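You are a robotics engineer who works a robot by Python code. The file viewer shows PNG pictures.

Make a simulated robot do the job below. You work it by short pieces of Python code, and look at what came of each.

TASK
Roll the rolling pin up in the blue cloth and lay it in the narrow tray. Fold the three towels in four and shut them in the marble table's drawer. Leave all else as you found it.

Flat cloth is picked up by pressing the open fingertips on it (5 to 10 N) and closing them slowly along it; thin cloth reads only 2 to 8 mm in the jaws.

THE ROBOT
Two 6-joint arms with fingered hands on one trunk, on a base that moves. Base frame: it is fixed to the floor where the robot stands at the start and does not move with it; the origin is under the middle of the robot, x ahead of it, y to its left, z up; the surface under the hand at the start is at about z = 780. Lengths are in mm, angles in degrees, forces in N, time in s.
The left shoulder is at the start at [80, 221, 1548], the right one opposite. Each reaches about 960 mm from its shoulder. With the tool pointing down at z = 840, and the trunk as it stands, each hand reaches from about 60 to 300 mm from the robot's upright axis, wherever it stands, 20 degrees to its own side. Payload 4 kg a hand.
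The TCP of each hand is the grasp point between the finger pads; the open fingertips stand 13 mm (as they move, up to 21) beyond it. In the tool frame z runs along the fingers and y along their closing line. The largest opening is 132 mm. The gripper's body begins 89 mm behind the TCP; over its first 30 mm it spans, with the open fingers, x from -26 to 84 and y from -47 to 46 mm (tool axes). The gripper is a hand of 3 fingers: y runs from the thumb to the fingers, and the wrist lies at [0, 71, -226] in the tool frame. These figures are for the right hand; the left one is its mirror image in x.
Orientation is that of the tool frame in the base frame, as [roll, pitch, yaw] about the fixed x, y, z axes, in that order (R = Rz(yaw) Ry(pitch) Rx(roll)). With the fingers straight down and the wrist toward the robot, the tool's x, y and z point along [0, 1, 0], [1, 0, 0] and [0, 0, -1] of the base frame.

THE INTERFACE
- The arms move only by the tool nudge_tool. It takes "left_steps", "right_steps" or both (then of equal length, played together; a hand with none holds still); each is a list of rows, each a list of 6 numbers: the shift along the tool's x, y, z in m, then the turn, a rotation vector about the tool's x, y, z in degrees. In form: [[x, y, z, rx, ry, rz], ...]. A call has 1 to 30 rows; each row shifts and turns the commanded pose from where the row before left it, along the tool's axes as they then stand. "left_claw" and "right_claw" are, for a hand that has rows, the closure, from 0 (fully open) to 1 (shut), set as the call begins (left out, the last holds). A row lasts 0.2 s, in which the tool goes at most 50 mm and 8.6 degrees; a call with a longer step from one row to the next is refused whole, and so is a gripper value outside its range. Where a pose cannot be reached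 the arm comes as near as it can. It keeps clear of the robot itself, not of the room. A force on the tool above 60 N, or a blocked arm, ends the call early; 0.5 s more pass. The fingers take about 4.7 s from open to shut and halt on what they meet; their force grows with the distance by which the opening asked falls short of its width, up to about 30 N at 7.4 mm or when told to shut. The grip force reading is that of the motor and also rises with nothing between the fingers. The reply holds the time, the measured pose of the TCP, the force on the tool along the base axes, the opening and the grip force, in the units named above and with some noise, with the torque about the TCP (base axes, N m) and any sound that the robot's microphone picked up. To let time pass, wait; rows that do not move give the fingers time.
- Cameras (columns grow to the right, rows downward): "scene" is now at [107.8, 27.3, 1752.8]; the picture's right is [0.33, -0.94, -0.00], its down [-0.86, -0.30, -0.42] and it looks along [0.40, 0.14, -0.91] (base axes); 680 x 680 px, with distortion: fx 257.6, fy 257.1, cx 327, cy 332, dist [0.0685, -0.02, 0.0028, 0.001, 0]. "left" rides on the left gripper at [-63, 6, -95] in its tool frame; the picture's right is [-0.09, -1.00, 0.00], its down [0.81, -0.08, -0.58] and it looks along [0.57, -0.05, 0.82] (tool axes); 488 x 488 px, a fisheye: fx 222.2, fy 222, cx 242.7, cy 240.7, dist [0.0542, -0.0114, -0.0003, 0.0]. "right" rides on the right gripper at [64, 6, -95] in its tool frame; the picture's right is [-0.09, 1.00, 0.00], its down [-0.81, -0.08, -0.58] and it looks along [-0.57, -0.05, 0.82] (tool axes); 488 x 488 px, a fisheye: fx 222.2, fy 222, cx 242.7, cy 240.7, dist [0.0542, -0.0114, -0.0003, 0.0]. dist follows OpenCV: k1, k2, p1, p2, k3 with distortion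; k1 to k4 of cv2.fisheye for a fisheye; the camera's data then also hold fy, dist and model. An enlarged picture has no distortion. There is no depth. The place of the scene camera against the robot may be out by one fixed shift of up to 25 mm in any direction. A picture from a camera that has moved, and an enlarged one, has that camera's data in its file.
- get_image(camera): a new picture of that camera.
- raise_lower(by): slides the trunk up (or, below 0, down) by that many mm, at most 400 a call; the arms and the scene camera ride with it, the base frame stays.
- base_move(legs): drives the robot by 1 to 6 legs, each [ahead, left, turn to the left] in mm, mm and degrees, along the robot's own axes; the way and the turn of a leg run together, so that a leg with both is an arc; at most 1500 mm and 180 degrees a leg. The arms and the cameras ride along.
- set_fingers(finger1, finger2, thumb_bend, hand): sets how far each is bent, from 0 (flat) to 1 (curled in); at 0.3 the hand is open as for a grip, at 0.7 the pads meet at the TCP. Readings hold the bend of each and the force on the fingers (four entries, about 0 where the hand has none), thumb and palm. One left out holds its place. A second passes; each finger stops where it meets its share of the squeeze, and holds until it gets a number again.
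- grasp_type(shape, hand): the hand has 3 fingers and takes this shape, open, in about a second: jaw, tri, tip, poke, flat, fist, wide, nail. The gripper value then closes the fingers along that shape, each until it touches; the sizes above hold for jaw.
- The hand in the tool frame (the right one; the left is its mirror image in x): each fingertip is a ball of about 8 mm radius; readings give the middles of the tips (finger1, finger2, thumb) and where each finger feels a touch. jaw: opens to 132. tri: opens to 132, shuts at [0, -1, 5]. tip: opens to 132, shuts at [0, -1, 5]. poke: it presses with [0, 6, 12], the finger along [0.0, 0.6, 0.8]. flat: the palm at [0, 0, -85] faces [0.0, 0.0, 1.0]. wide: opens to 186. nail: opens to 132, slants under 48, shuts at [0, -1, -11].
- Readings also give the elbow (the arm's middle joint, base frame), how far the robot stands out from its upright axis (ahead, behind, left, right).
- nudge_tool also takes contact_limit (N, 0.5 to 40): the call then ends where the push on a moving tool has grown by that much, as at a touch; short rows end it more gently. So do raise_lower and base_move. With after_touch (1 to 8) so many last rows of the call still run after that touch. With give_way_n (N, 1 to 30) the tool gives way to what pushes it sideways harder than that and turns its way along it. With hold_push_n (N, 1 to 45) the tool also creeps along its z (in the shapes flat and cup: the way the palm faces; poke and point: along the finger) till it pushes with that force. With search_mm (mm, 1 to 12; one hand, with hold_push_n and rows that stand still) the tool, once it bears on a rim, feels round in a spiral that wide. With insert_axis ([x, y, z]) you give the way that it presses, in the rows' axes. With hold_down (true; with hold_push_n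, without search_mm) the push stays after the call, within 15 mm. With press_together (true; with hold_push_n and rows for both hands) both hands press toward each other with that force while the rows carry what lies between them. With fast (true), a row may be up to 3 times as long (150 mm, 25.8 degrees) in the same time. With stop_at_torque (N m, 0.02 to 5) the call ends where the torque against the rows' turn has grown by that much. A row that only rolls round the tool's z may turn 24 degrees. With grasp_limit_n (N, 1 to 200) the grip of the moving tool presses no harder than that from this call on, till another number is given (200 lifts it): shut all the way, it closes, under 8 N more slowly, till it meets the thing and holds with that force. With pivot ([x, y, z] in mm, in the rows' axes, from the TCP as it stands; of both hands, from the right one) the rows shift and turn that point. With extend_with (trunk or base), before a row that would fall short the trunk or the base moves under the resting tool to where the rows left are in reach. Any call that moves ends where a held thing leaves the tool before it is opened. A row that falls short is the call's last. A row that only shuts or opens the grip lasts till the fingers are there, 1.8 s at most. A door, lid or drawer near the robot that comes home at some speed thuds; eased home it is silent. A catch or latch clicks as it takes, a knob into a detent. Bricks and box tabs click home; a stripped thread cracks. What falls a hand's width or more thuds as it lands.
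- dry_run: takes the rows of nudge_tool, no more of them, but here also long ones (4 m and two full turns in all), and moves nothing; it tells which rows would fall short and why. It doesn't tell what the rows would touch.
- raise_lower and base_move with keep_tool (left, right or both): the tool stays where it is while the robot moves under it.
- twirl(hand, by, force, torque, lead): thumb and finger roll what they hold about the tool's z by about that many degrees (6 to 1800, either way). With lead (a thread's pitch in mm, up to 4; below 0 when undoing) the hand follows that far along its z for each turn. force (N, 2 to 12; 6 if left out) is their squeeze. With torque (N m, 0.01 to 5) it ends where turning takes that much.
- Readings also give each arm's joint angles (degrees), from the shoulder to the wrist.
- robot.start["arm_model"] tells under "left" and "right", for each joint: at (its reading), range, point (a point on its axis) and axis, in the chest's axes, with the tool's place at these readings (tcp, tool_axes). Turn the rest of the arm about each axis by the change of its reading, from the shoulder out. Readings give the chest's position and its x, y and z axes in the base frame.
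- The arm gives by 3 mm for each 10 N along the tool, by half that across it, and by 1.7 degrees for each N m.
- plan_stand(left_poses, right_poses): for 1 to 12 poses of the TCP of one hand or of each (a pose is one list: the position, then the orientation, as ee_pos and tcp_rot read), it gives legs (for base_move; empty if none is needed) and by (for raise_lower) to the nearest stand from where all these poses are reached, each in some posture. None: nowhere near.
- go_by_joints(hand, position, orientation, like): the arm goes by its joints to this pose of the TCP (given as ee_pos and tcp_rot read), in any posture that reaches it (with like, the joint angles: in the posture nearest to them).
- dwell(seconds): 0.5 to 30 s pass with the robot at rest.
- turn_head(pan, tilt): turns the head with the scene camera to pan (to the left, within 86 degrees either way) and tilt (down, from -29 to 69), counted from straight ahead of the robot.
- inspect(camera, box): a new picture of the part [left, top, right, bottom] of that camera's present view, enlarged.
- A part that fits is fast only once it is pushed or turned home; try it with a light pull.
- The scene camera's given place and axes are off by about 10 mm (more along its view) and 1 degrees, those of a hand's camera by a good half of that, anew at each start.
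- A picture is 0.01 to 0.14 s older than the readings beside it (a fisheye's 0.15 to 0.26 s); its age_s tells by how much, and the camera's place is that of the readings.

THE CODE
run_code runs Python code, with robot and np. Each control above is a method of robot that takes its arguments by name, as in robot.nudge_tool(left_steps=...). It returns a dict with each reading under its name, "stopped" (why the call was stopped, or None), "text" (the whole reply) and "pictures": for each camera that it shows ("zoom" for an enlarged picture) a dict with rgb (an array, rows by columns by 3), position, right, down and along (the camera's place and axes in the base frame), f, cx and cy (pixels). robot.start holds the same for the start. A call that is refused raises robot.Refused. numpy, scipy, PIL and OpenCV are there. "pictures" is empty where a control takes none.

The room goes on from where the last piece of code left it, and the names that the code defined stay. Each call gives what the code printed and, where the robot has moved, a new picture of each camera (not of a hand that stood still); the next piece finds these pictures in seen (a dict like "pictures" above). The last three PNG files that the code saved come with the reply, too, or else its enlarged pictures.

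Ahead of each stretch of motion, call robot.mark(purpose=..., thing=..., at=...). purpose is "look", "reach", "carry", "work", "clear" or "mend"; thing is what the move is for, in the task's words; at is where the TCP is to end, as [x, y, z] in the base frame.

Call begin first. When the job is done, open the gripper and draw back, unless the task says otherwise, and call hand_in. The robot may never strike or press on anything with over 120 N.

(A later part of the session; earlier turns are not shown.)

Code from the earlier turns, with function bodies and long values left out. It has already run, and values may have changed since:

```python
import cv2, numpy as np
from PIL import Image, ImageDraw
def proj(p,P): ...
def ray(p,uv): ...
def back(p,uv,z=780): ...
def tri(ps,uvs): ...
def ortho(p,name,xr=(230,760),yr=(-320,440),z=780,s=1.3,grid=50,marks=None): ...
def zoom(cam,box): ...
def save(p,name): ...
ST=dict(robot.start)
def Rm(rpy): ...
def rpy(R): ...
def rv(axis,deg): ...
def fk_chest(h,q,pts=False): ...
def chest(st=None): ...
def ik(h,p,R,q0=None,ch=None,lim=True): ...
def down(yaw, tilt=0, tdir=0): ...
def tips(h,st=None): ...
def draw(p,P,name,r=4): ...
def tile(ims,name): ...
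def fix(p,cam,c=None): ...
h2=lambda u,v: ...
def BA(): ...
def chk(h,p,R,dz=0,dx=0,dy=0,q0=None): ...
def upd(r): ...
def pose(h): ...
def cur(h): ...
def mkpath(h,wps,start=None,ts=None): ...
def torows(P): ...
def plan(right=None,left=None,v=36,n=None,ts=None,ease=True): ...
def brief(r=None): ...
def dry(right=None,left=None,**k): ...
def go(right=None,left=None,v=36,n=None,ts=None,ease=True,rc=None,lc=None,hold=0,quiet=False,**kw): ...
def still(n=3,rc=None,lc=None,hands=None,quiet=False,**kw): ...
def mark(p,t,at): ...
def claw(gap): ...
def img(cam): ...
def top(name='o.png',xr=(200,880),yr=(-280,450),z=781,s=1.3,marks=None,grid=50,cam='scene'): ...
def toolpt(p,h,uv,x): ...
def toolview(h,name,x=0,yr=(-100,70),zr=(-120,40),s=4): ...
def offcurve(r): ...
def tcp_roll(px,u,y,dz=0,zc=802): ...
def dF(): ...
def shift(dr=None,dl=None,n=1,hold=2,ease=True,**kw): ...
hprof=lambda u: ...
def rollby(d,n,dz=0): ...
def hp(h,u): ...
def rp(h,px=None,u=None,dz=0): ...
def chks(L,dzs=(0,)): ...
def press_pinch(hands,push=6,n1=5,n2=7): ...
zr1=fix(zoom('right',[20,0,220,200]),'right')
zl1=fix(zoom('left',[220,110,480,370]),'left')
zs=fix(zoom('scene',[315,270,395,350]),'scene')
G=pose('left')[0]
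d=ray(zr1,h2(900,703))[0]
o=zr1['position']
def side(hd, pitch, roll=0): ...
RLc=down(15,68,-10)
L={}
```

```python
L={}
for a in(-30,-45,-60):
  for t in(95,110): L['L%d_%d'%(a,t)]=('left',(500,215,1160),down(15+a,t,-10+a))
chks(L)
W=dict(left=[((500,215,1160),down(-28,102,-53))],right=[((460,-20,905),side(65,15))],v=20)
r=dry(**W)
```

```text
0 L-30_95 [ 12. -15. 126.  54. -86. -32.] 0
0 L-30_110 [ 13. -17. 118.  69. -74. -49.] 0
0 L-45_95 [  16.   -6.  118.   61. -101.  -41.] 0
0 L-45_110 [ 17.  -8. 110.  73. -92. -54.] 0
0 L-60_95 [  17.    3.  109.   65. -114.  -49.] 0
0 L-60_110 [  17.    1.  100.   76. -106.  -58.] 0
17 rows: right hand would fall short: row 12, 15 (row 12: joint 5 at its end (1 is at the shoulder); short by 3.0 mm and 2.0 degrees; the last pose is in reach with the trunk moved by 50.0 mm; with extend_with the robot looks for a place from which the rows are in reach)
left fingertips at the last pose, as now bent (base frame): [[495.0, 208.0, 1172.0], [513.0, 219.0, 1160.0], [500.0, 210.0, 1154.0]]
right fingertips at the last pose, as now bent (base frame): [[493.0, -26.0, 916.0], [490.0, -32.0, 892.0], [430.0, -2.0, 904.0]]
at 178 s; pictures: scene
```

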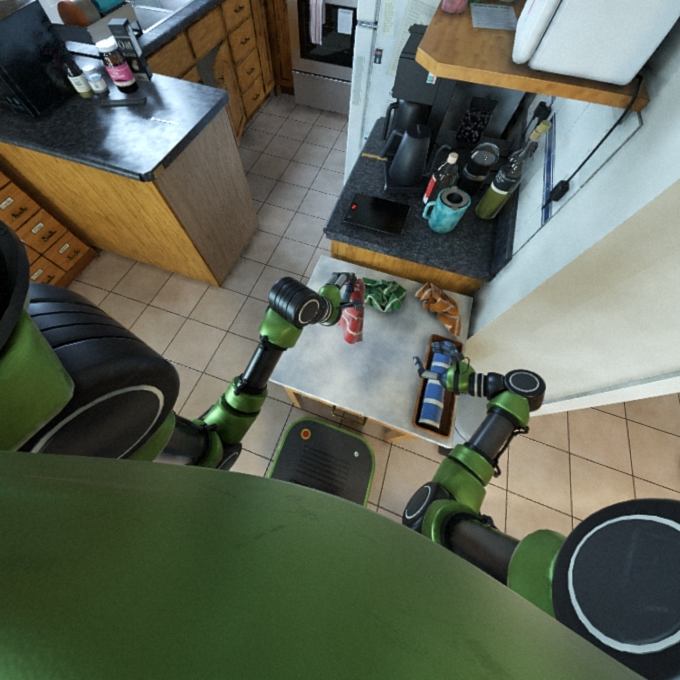

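```python
mark('reach','red towel',(470,10,905))
W=dict(left=[((510,225,1160),down(-28,102,-53))],right=[((465,0,910),side(56,12))],v=20)
r=dry(**W)
if 'every row' in r['text']: go(**W,hold=6)
pr=fix(img('right'),'right')
zs=fix(zoom('scene',[295,260,405,370]),'scene');save(zs,'c.png')
Image.fromarray(pr['rgb']).resize((976,976),Image.LANCZOS).save('a.png')
```

```text
17 rows: every row is in reach
left fingertips at the last pose, as now bent (base frame): [[505.0, 218.0, 1172.0], [523.0, 229.0, 1161.0], [510.0, 220.0, 1154.0]]
right fingertips at the last pose, as now bent (base frame): [[496.0, -12.0, 921.0], [493.0, -16.0, 897.0], [438.0, 23.0, 909.0]]
R [465.0, 0.6, 910.0] [178.5, -78.2, 57.6] F [-0.3, -1.6, 1.9] gap 50.0 ff 0.1 q [19, -1, 71, 72, -110, -18]
L [509.3, 226.1, 1159.7] [76.8, 24.7, 31.7] F [0.5, -0.5, 1.2] gap 0.0 ff 11.9 q [18, -8, 115, 66, -96, -46]
t 182.8 base [2.6, 108.3, 0.1] chest z 1485.8 ["left joints allow a turn about the tool's z of: [100.0, -230.0]", "right joints allow a turn about the tool's z of: [180.0, -150.0]"]
at 184 s; pictures: scene, right, left, c.png, a.png
```

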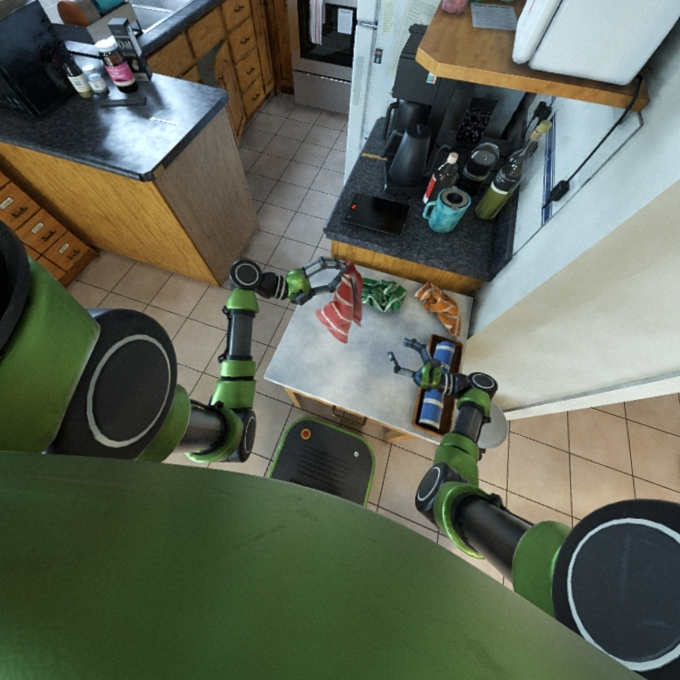

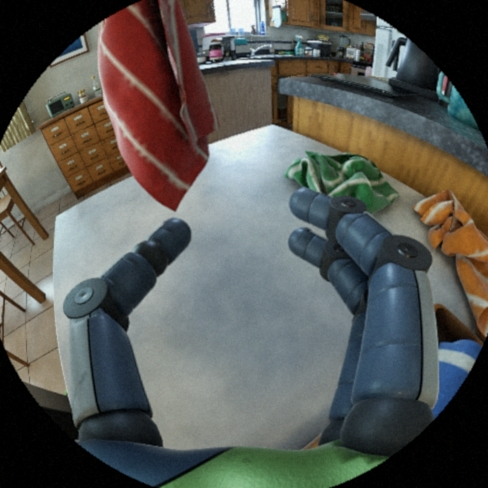

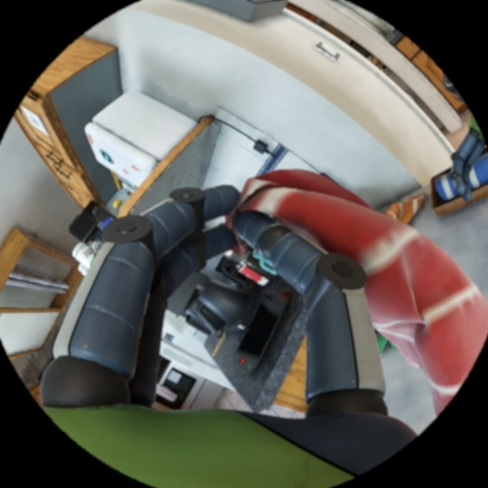

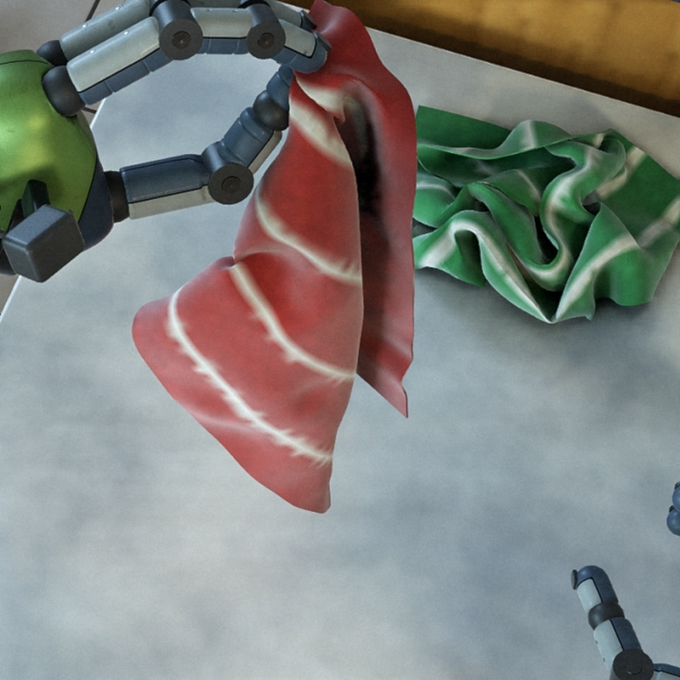

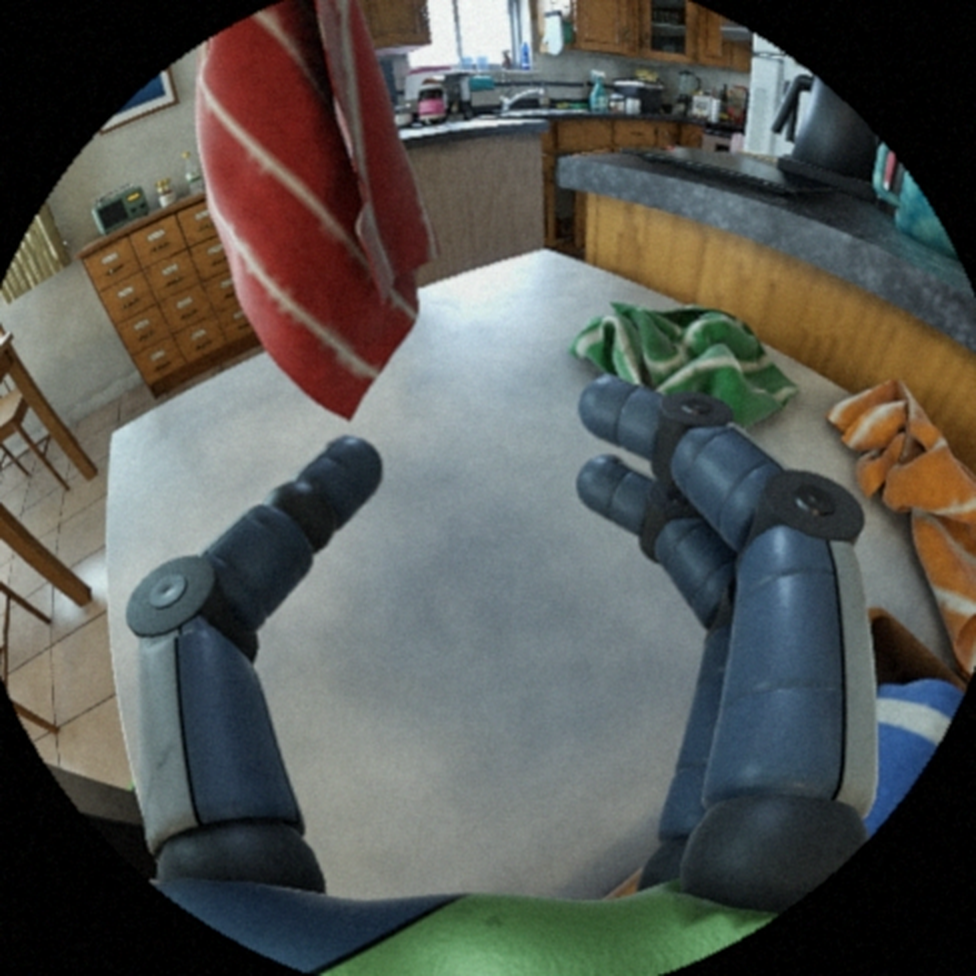

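```python
def epi(pa,uva,pb,rng=(150,1100)):
    d=ray(pa,uva)[0];return proj(pb,np.array(pa['position'])+np.outer(np.linspace(*rng,200),d))
def pair(pa,pb,name,pts=(),rng=(150,1100),k=1.4):
    A=Image.fromarray(pa['rgb']);B=Image.fromarray(pb['rgb']);B=B.resize((int(B.width*k),int(B.height*k)),Image.LANCZOS)
    DA=ImageDraw.Draw(A);DB=ImageDraw.Draw(B)
    for i,uv in enumerate(pts):
        c=[(255,0,255),(0,255,255),(255,255,0),(0,255,0),(255,128,0)][i%5]
        DA.ellipse([uv[0]-4,uv[1]-4,uv[0]+4,uv[1]+4],outline=c)
        e=epi(pa,uv,pb,rng)*k;e=e[(np.abs(e)<3000).all(1)]
        if len(e)>1: DB.line([tuple(x) for x in e],fill=c)
    tile([A,B],name)
zr1=fix(zoom('right',[110,30,290,210]),'right');zs=fix(zoom('scene',[295,260,405,370]),'scene')
pair(zs,zr1,'a.png',[(407,417),(413,355),(357,374),(325,512)],rng=(600,950))
```

```text
at 186 s; pictures: a.png
```

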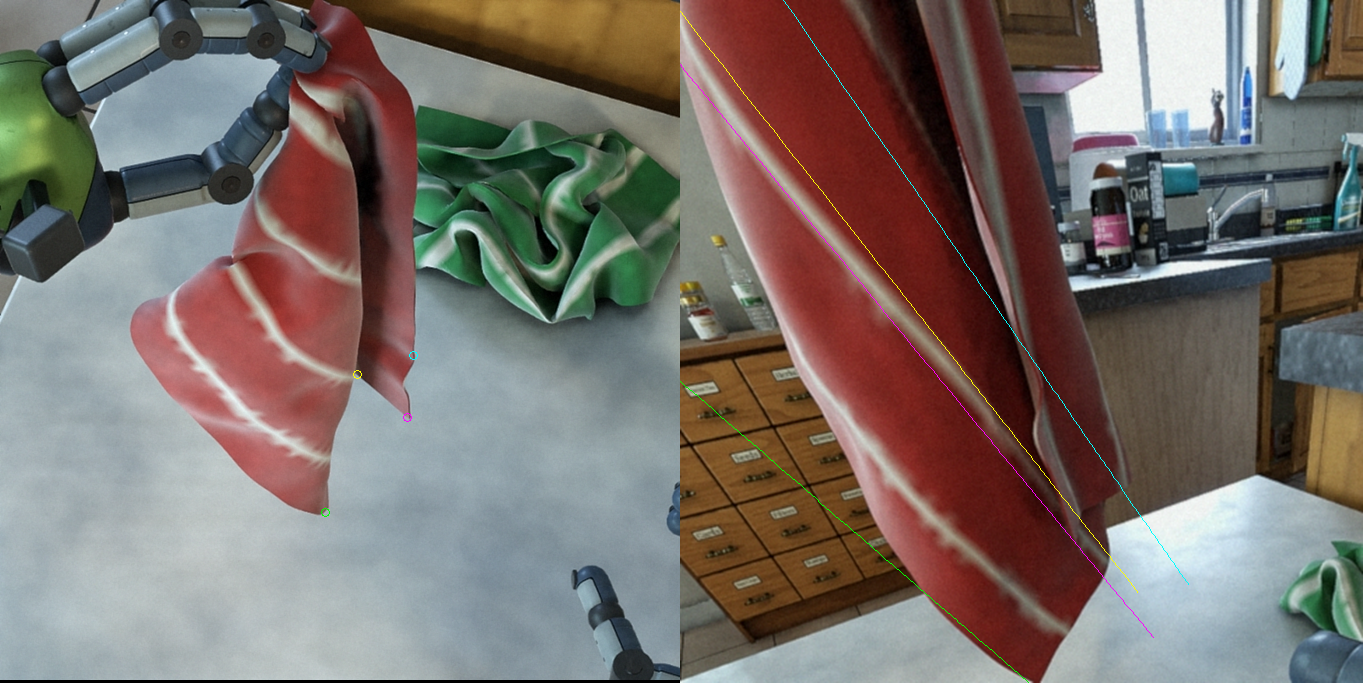

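```python
B_=lambda u,v,k=1.4:((u-680)/k,v/k)
for n,a,b in[('corner',(407,417),(1080,548)),('hem',(413,355),(1016,327)),('kink',(403,382),(1033,420)),('D',(325,512),(1038,683))]:
    X,e=tri([zs,zr1],[a,B_(*b)]);print(n,X,e,np.linalg.norm(X-pose('left')[0]))
zr2=fix(zoom('right',[160,90,240,170]),'right');zs2=fix(zoom('scene',[340,305,375,340]),'scene')
pair(zs2,zr2,'a.png')
```

```text
corner [506.  138.9 894.7] [0.1, 0.1] 278.93903980286547
hem [504.  144.2 969.5] [0.8, 0.8] 207.09311761943434
kink [501.6 145.5 942.9] [0.9, 0.9] 231.41174419920688
D [470.8 168.3 816.7] [1.6, 1.6] 349.9389181320321
at 186 s; pictures: a.png
```

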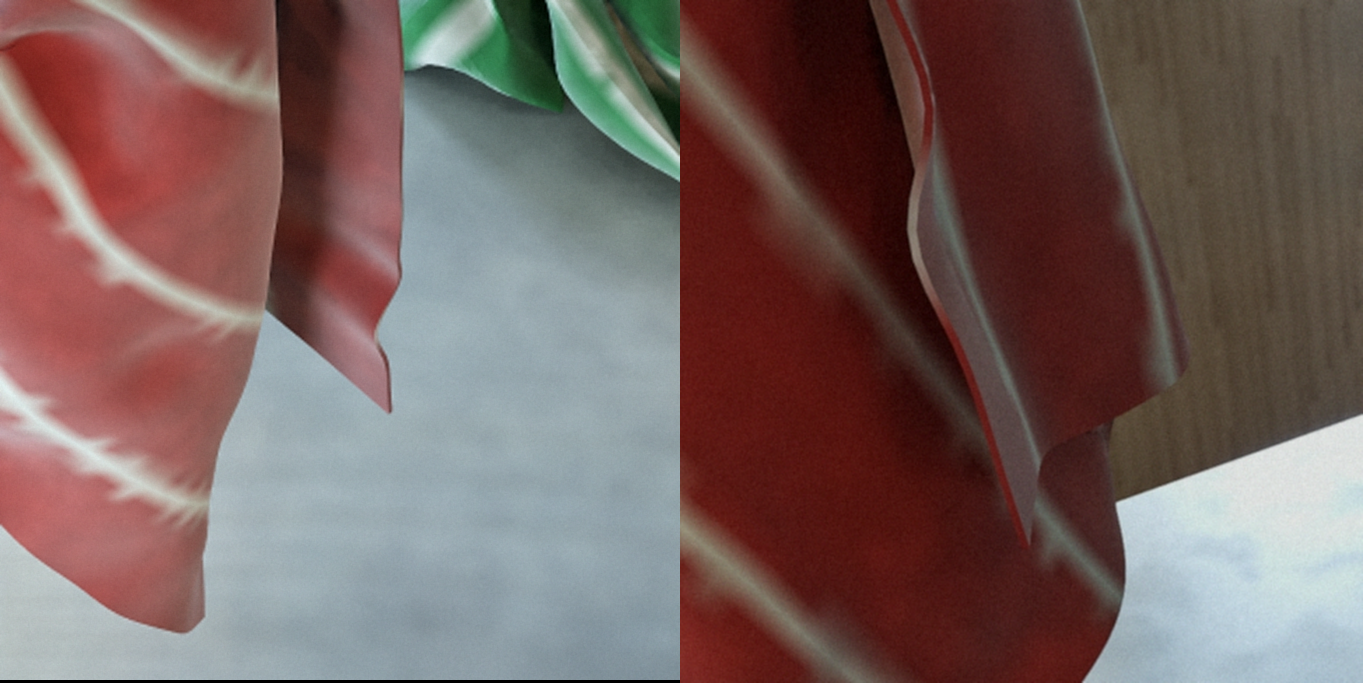

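```python
RS=side(62,10);PP=np.array([513,156.5,917.]);TC=PP-4.5*RS[:,2]
mark('reach','red towel',TC)
W=dict(right=[(TC-45*RS[:,2],RS)],v=24)
r=dry(right=W['right']+[(TC,RS)])
if 'every row' in r['text']: go(**W,rc=claw(30),grasp_limit_n=12)
zr1=fix(zoom('right',[140,100,340,300]),'right');zs=fix(zoom('scene',[330,290,400,360]),'scene')
pair(zs,zr1,'a.png')
```

```text
7 rows: every row is in reach
right fingertips at the last pose, as now bent (base frame): [[543.0, 143.0, 929.0], [541.0, 139.0, 905.0], [483.0, 172.0, 917.0]]
R [490.2, 113.1, 925.4] [-179.4, -79.8, 61.3] F [-1.0, -1.6, 1.5] gap 30.1 ff 0.0 q [1, 3, 68, 78, -100, -14]
L [509.2, 226.4, 1159.6] [76.8, 24.7, 31.7] F [0.6, -0.4, 1.0] gap 0.0 ff 12.3 q [18, -8, 115, 66, -96, -46]
t 187.4 base [2.6, 108.3, 0.1] chest z 1485.8 ["right joints allow a turn about the tool's z of: [180.0, -150.0]"]
at 187 s; pictures: scene, right, a.png
```

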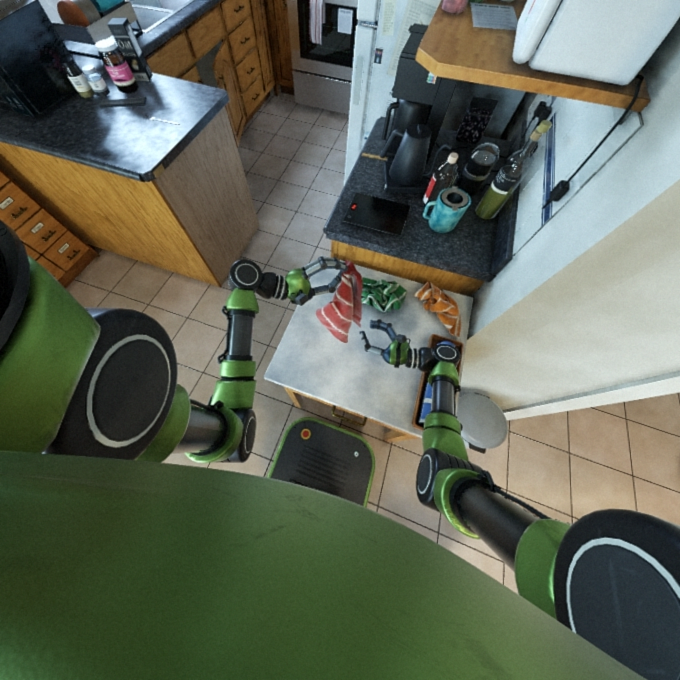

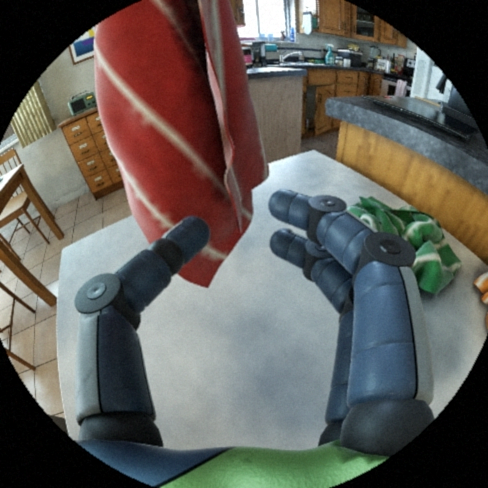

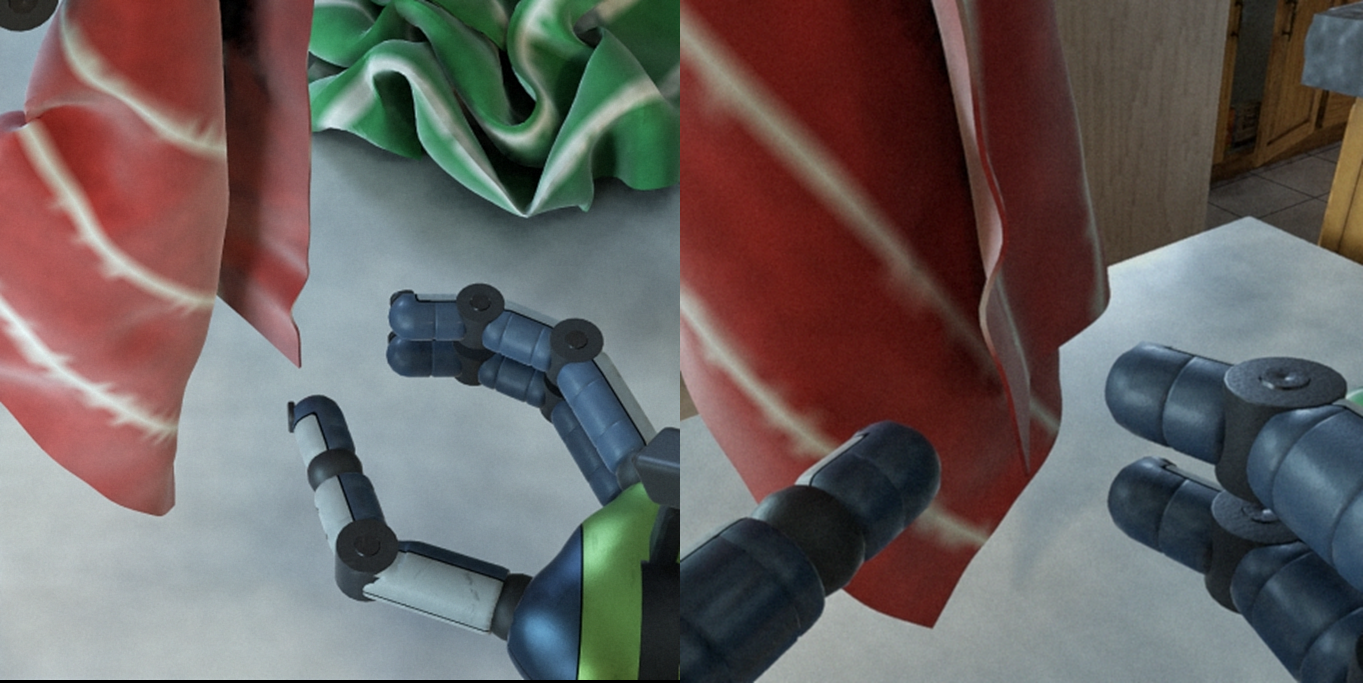

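```python
go(right=[(TC+2*RS[:,2],RS)],v=14,quiet=True)
save(zoom('right',[150,110,330,290]),'b.png')
still(7,rc=1,grasp_limit_n=12);print(ST['right_fingertips'])
zr1=fix(zoom('right',[150,110,330,290]),'right');zs=fix(zoom('scene',[330,290,400,360]),'scene')
pair(zs,zr1,'a.png')
```

```text
R [511.8, 154.4, 917.4] [178.8, -80.2, 63.1] F [-0.5, -1.8, 2.0] gap 0.0 ff 12.3 q [-5, 7, 61, 80, -93, -16]
L [509.3, 226.5, 1159.6] [76.8, 24.7, 31.7] F [0.8, -0.7, 1.1] gap 0.0 ff 11.9 q [18, -8, 115, 66, -96, -46]
t 192.6 base [2.6, 108.3, 0.1] chest z 1485.8 ["right joints allow a turn about the tool's z of: [140.0, -320.0]"]
[[12.8, 4.8, 6.2], [-12.1, 4.7, 6.6], [-0.3, -5.5, 5.1]]
at 193 s; pictures: scene, right, b.png, a.png
```

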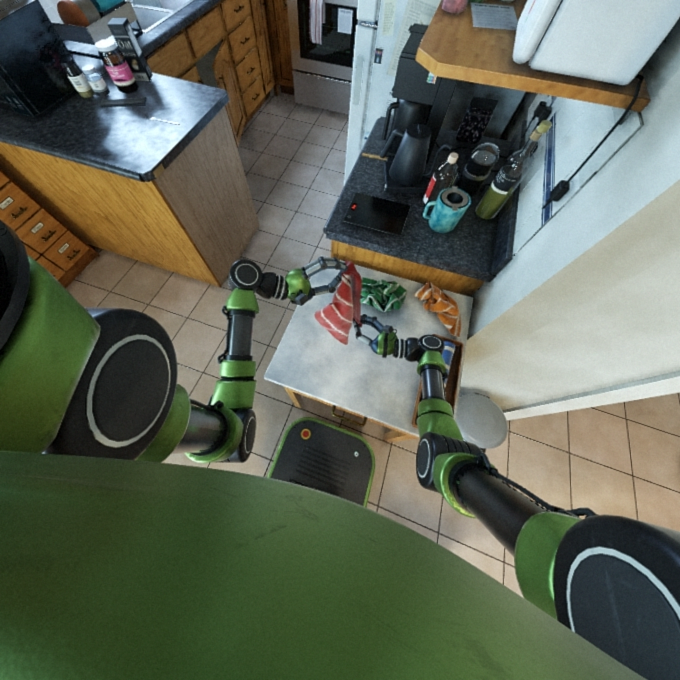

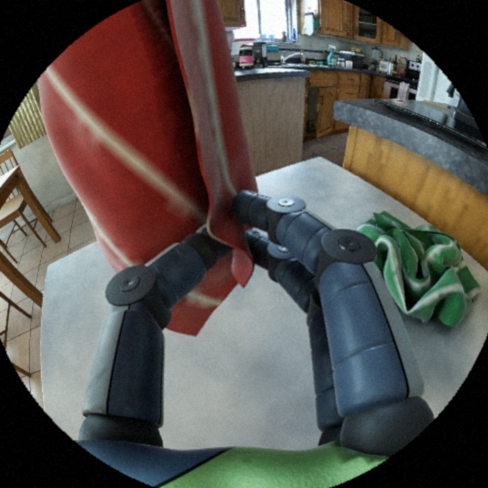

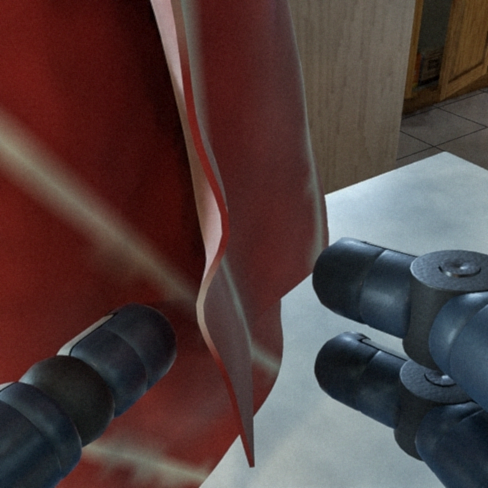

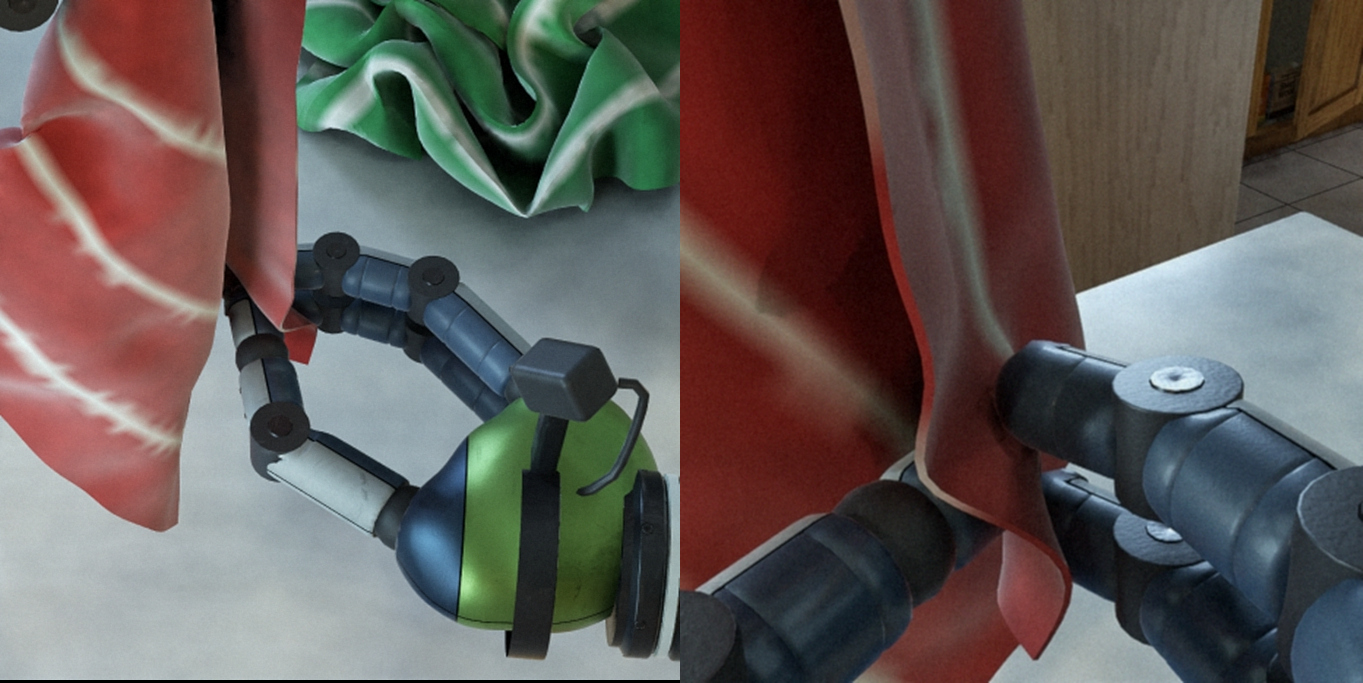

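```python
mark('work','red towel',(500,20,1100))
RH=down(0,62,0)
W=dict(left=[((505,250,1135),down(-12,82,-25)),((500,260,1100),RH)],right=[((510,95,1000),down(-15,70,32)),((500,22,1100),RH)],v=30,ts=[.5,1])
r=dry(**W)
if 'every row' in r['text']: go(**W,hold=4)
print(ST['right_fingertips'],ST['left_fingertips'])
zs=fix(zoom('scene',[295,250,435,390]),'scene');save(zs,'a.png')
```

```text
19 rows: every row is in reach
left fingertips at the last pose, as now bent (base frame): [[509.0, 247.0, 1104.0], [508.0, 271.0, 1102.0], [501.0, 259.0, 1092.0]]
right fingertips at the last pose, as now bent (base frame): [[508.0, 34.0, 1102.0], [508.0, 10.0, 1102.0], [502.0, 22.0, 1093.0]]
R [501.0, 21.8, 1100.9] [118.0, -0.1, 89.8] F [0.4, -2.1, 2.9] gap 0.0 ff 12.3 q [-28, -8, 133, -10, -104, 24]
L [500.5, 259.6, 1100.4] [117.8, -0.2, 89.8] F [1.2, -0.6, 1.1] gap 0.0 ff 12.3 q [-16, -12, 136, -6, -102, 13]
t 197.3 base [2.5, 108.3, 0.1] chest z 1485.8 ["left joints allow a turn about the tool's z of: [190.0, -150.0]", "right joints allow a turn about the tool's z of: [130.0, -200.0]"]
[[12.2, 4.0, 6.3], [-12.0, 4.1, 5.8], [-0.3, -5.5, 5.1]] [[-12.1, 7.2, 5.6], [12.0, 4.7, 6.8], [-0.1, -7.2, 3.4]]
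at 198 s; pictures: scene, right, left, a.png
```

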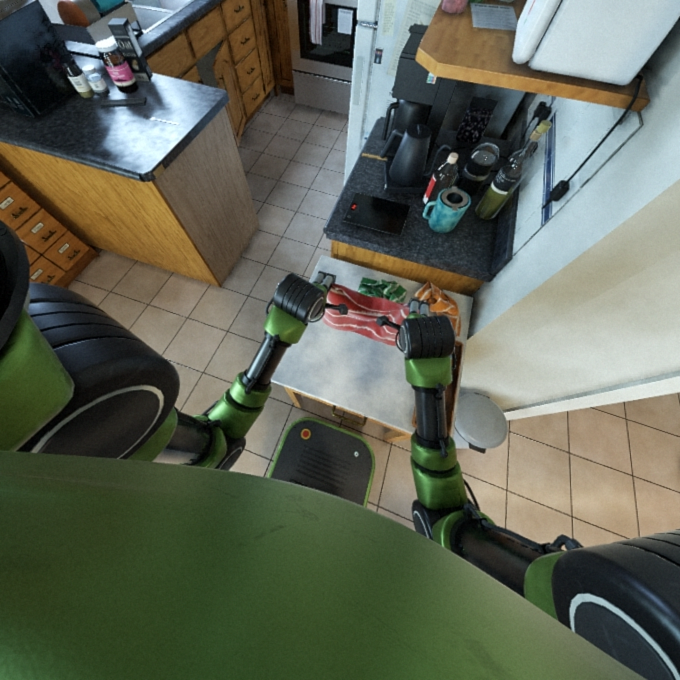

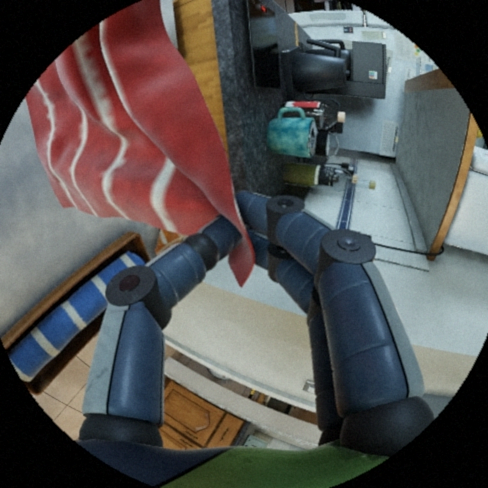

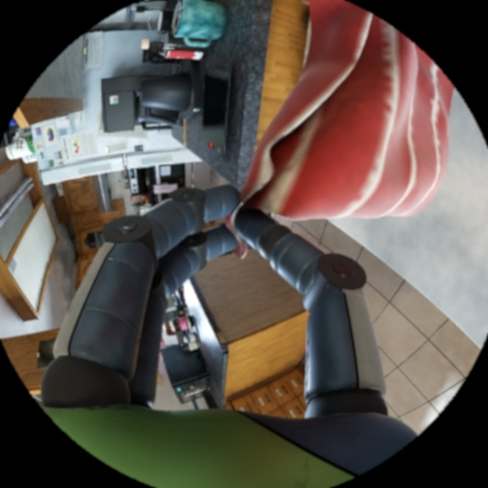

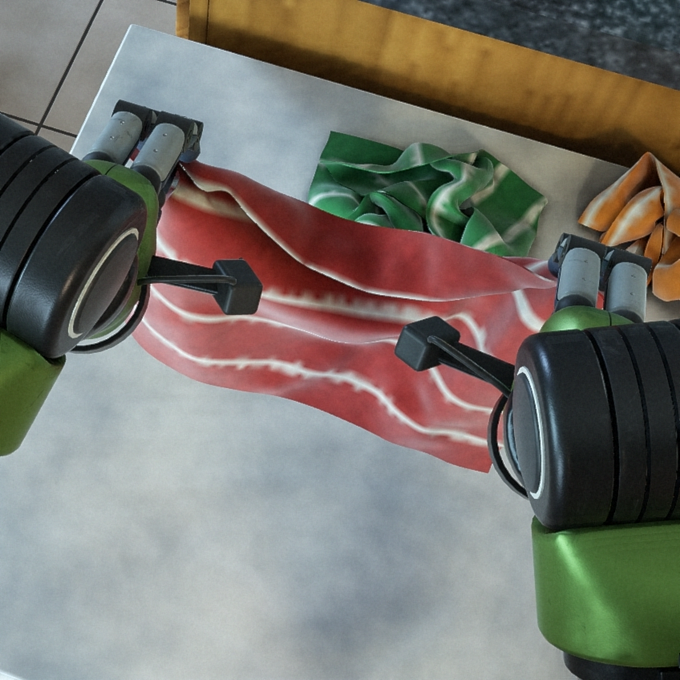

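```python
zl1=fix(zoom('left',[200,20,470,290]),'left');pl=fix(img('left'),'left');pr=fix(img('right'),'right')
Image.fromarray(zl1['rgb']).resize((976,976),Image.LANCZOS).save('a.png')
tile([Image.fromarray(pl['rgb']).resize((976,976),Image.LANCZOS),Image.fromarray(pr['rgb']).resize((976,976),Image.LANCZOS)],'b.png')
print('BR',tri([zs,pr],[(488,472),(63,207)]))
```

```text
BR (array([499.3,   6.5, 841.9]), [0.7, 0.7])
at 199 s; pictures: a.png, b.png
```

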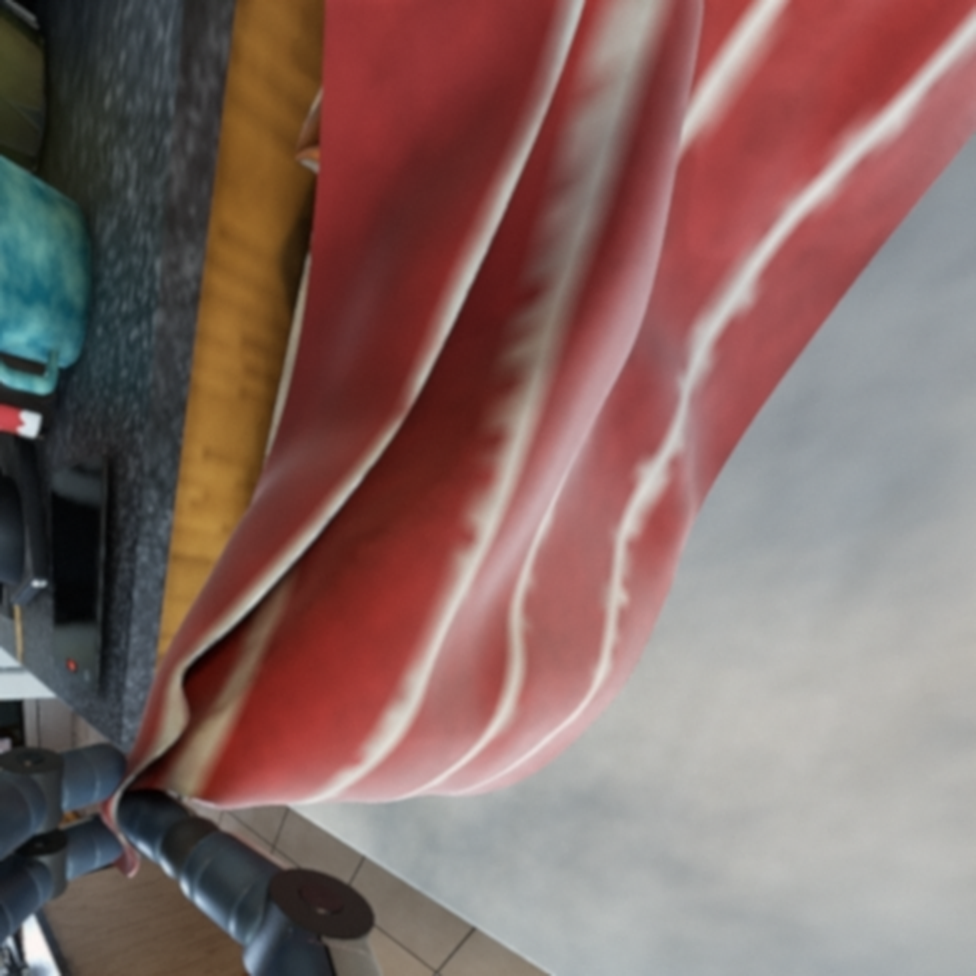

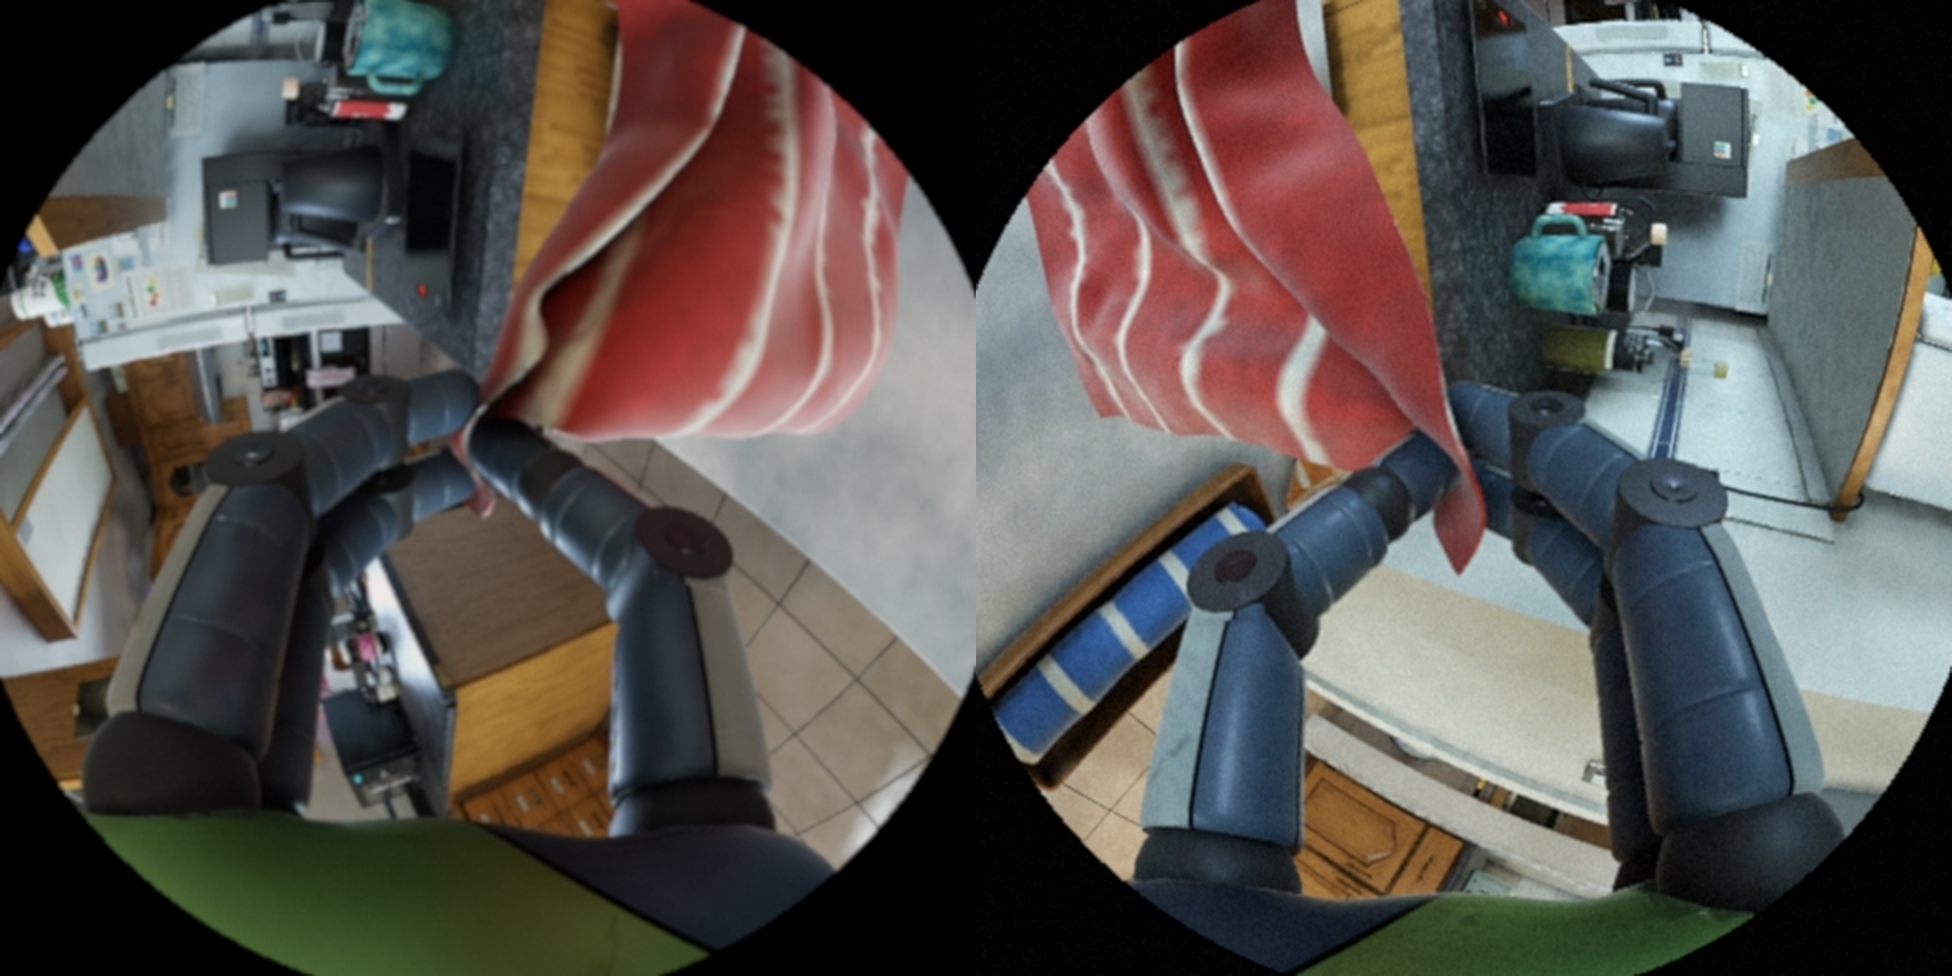

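```python
YL,YR=262,20
def two(pts,yl=None,yr=None):
    yl=YL if yl is None else yl;yr=YR if yr is None else yr
    return dict(left=[((x,yl,z),down(0,t,0)) for x,z,t in pts],right=[((x,yr,z),down(0,t,0)) for x,z,t in pts])
mark('work','red towel',(335,20,808))
W=two([(590,1095,62),(628,1072,62)]);r=dry(**W,v=24)
W2=two([(590,1095,62),(628,1072,62),(560,1012,60),(440,895,50),(365,826,40),(335,808,36)]);r2=dry(**W2,v=24)
if 'every row' in r2['text']:
    go(**W,v=24,hold=2,quiet=True)
    go(**two([(560,1012,60),(440,895,50),(365,826,40),(335,808,36)]),v=22)
p=top(xr=(250,700),yr=(-100,400),s=1.8)
```

```text
8 rows: every row is in reach
left fingertips at the last pose, as now bent (base frame): [[637.0, 250.0, 1076.0], [636.0, 274.0, 1074.0], [628.0, 262.0, 1064.0]]
right fingertips at the last pose, as now bent (base frame): [[634.0, 33.0, 1072.0], [635.0, 9.0, 1072.0], [629.0, 21.0, 1064.0]]
25 rows: every row is in reach
left fingertips at the last pose, as now bent (base frame): [[344.0, 249.0, 807.0], [342.0, 273.0, 806.0], [332.0, 261.0, 800.0]]
right fingertips at the last pose, as now bent (base frame): [[341.0, 31.0, 805.0], [341.0, 7.0, 805.0], [332.0, 19.0, 800.0]]
R [334.0, 19.5, 807.9] [144.1, 0.3, 90.0] F [0.9, -1.6, 1.9] gap 0.0 ff 12.1 q [-37, -23, 103, 2, -84, 37]
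L [334.2, 261.6, 809.8] [144.2, 0.2, 90.0] F [0.5, 0.1, 0.5] gap 0.0 ff 11.9 q [-21, -27, 106, 2, -83, 20]
t 205.7 base [2.6, 108.3, 0.1] chest z 1485.8 ["left joints allow a turn about the tool's z of: [200.0, -130.0]", "right joints allow a turn about the tool's z of: [280.0, -330.0]"]
at 206 s; pictures: scene, right, left, o.png
```

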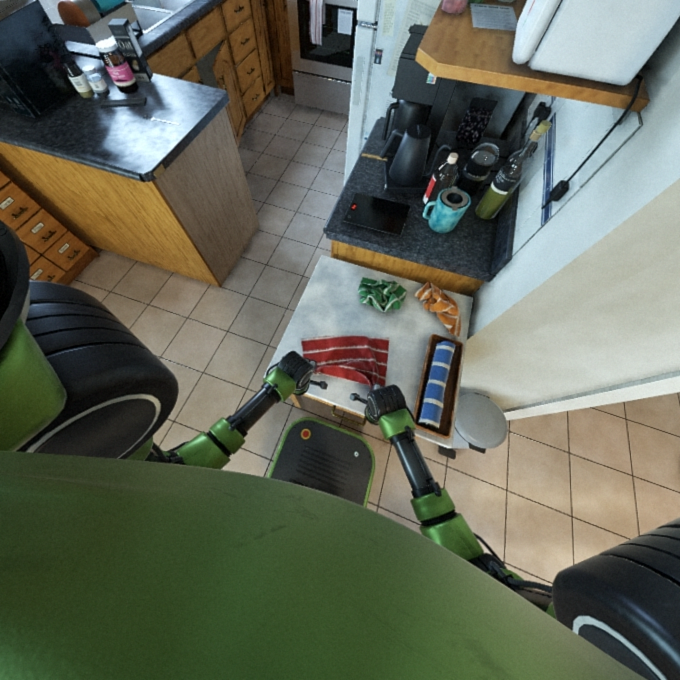

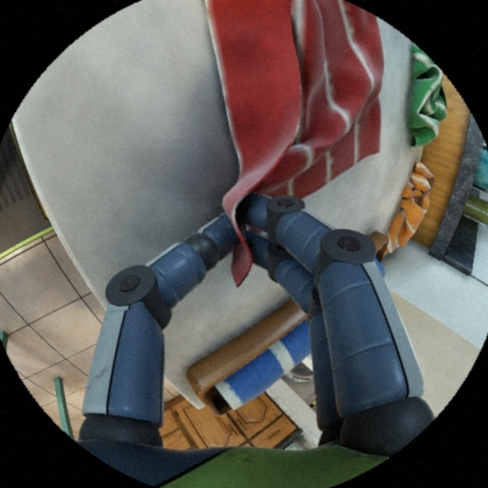

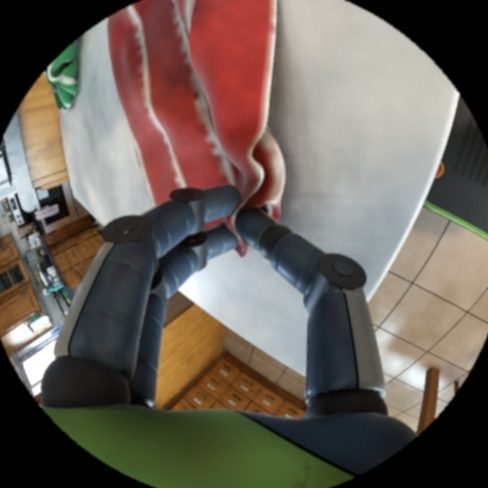

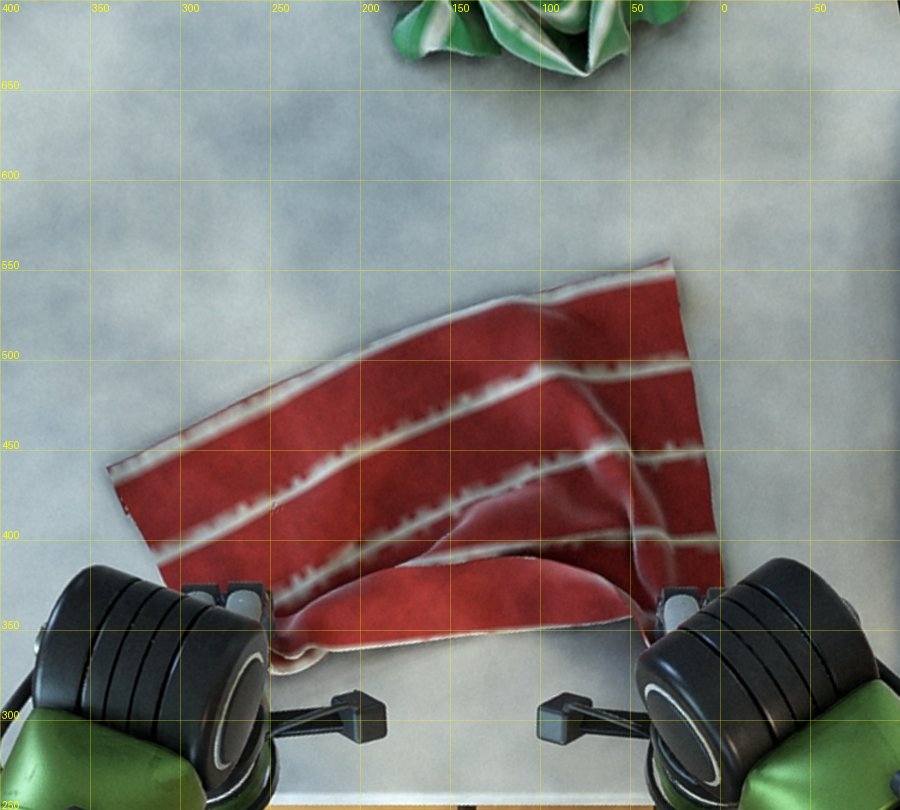

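```python
mark('clear','red towel',(340,300,880))
go(left=[((330,264,816),down(0,34,0))],n=4,lc=claw(34),ease=False,quiet=True)
go(left=[((312,285,835),down(8,30,0)),((345,335,890),down(50,22,0))],v=26)
p=top(xr=(250,700),yr=(-100,400),s=1.8)
```

```text
R [333.9, 19.2, 807.7] [144.1, 0.3, 90.0] F [0.5, -1.6, 2.1] gap 0.0 ff 12.0 q [-37, -23, 103, 2, -84, 36]
L [346.1, 334.5, 889.8] [165.5, 16.6, 137.7] F [-0.2, 0.1, 0.2] gap 34.3 ff 0.1 q [15, -23, 118, 28, -107, 34]
t 210.4 base [2.6, 108.3, 0.1] chest z 1485.8 ["left joints allow a turn about the tool's z of: [210.0, 0.0]"]
at 210 s; pictures: scene, left, o.png
```

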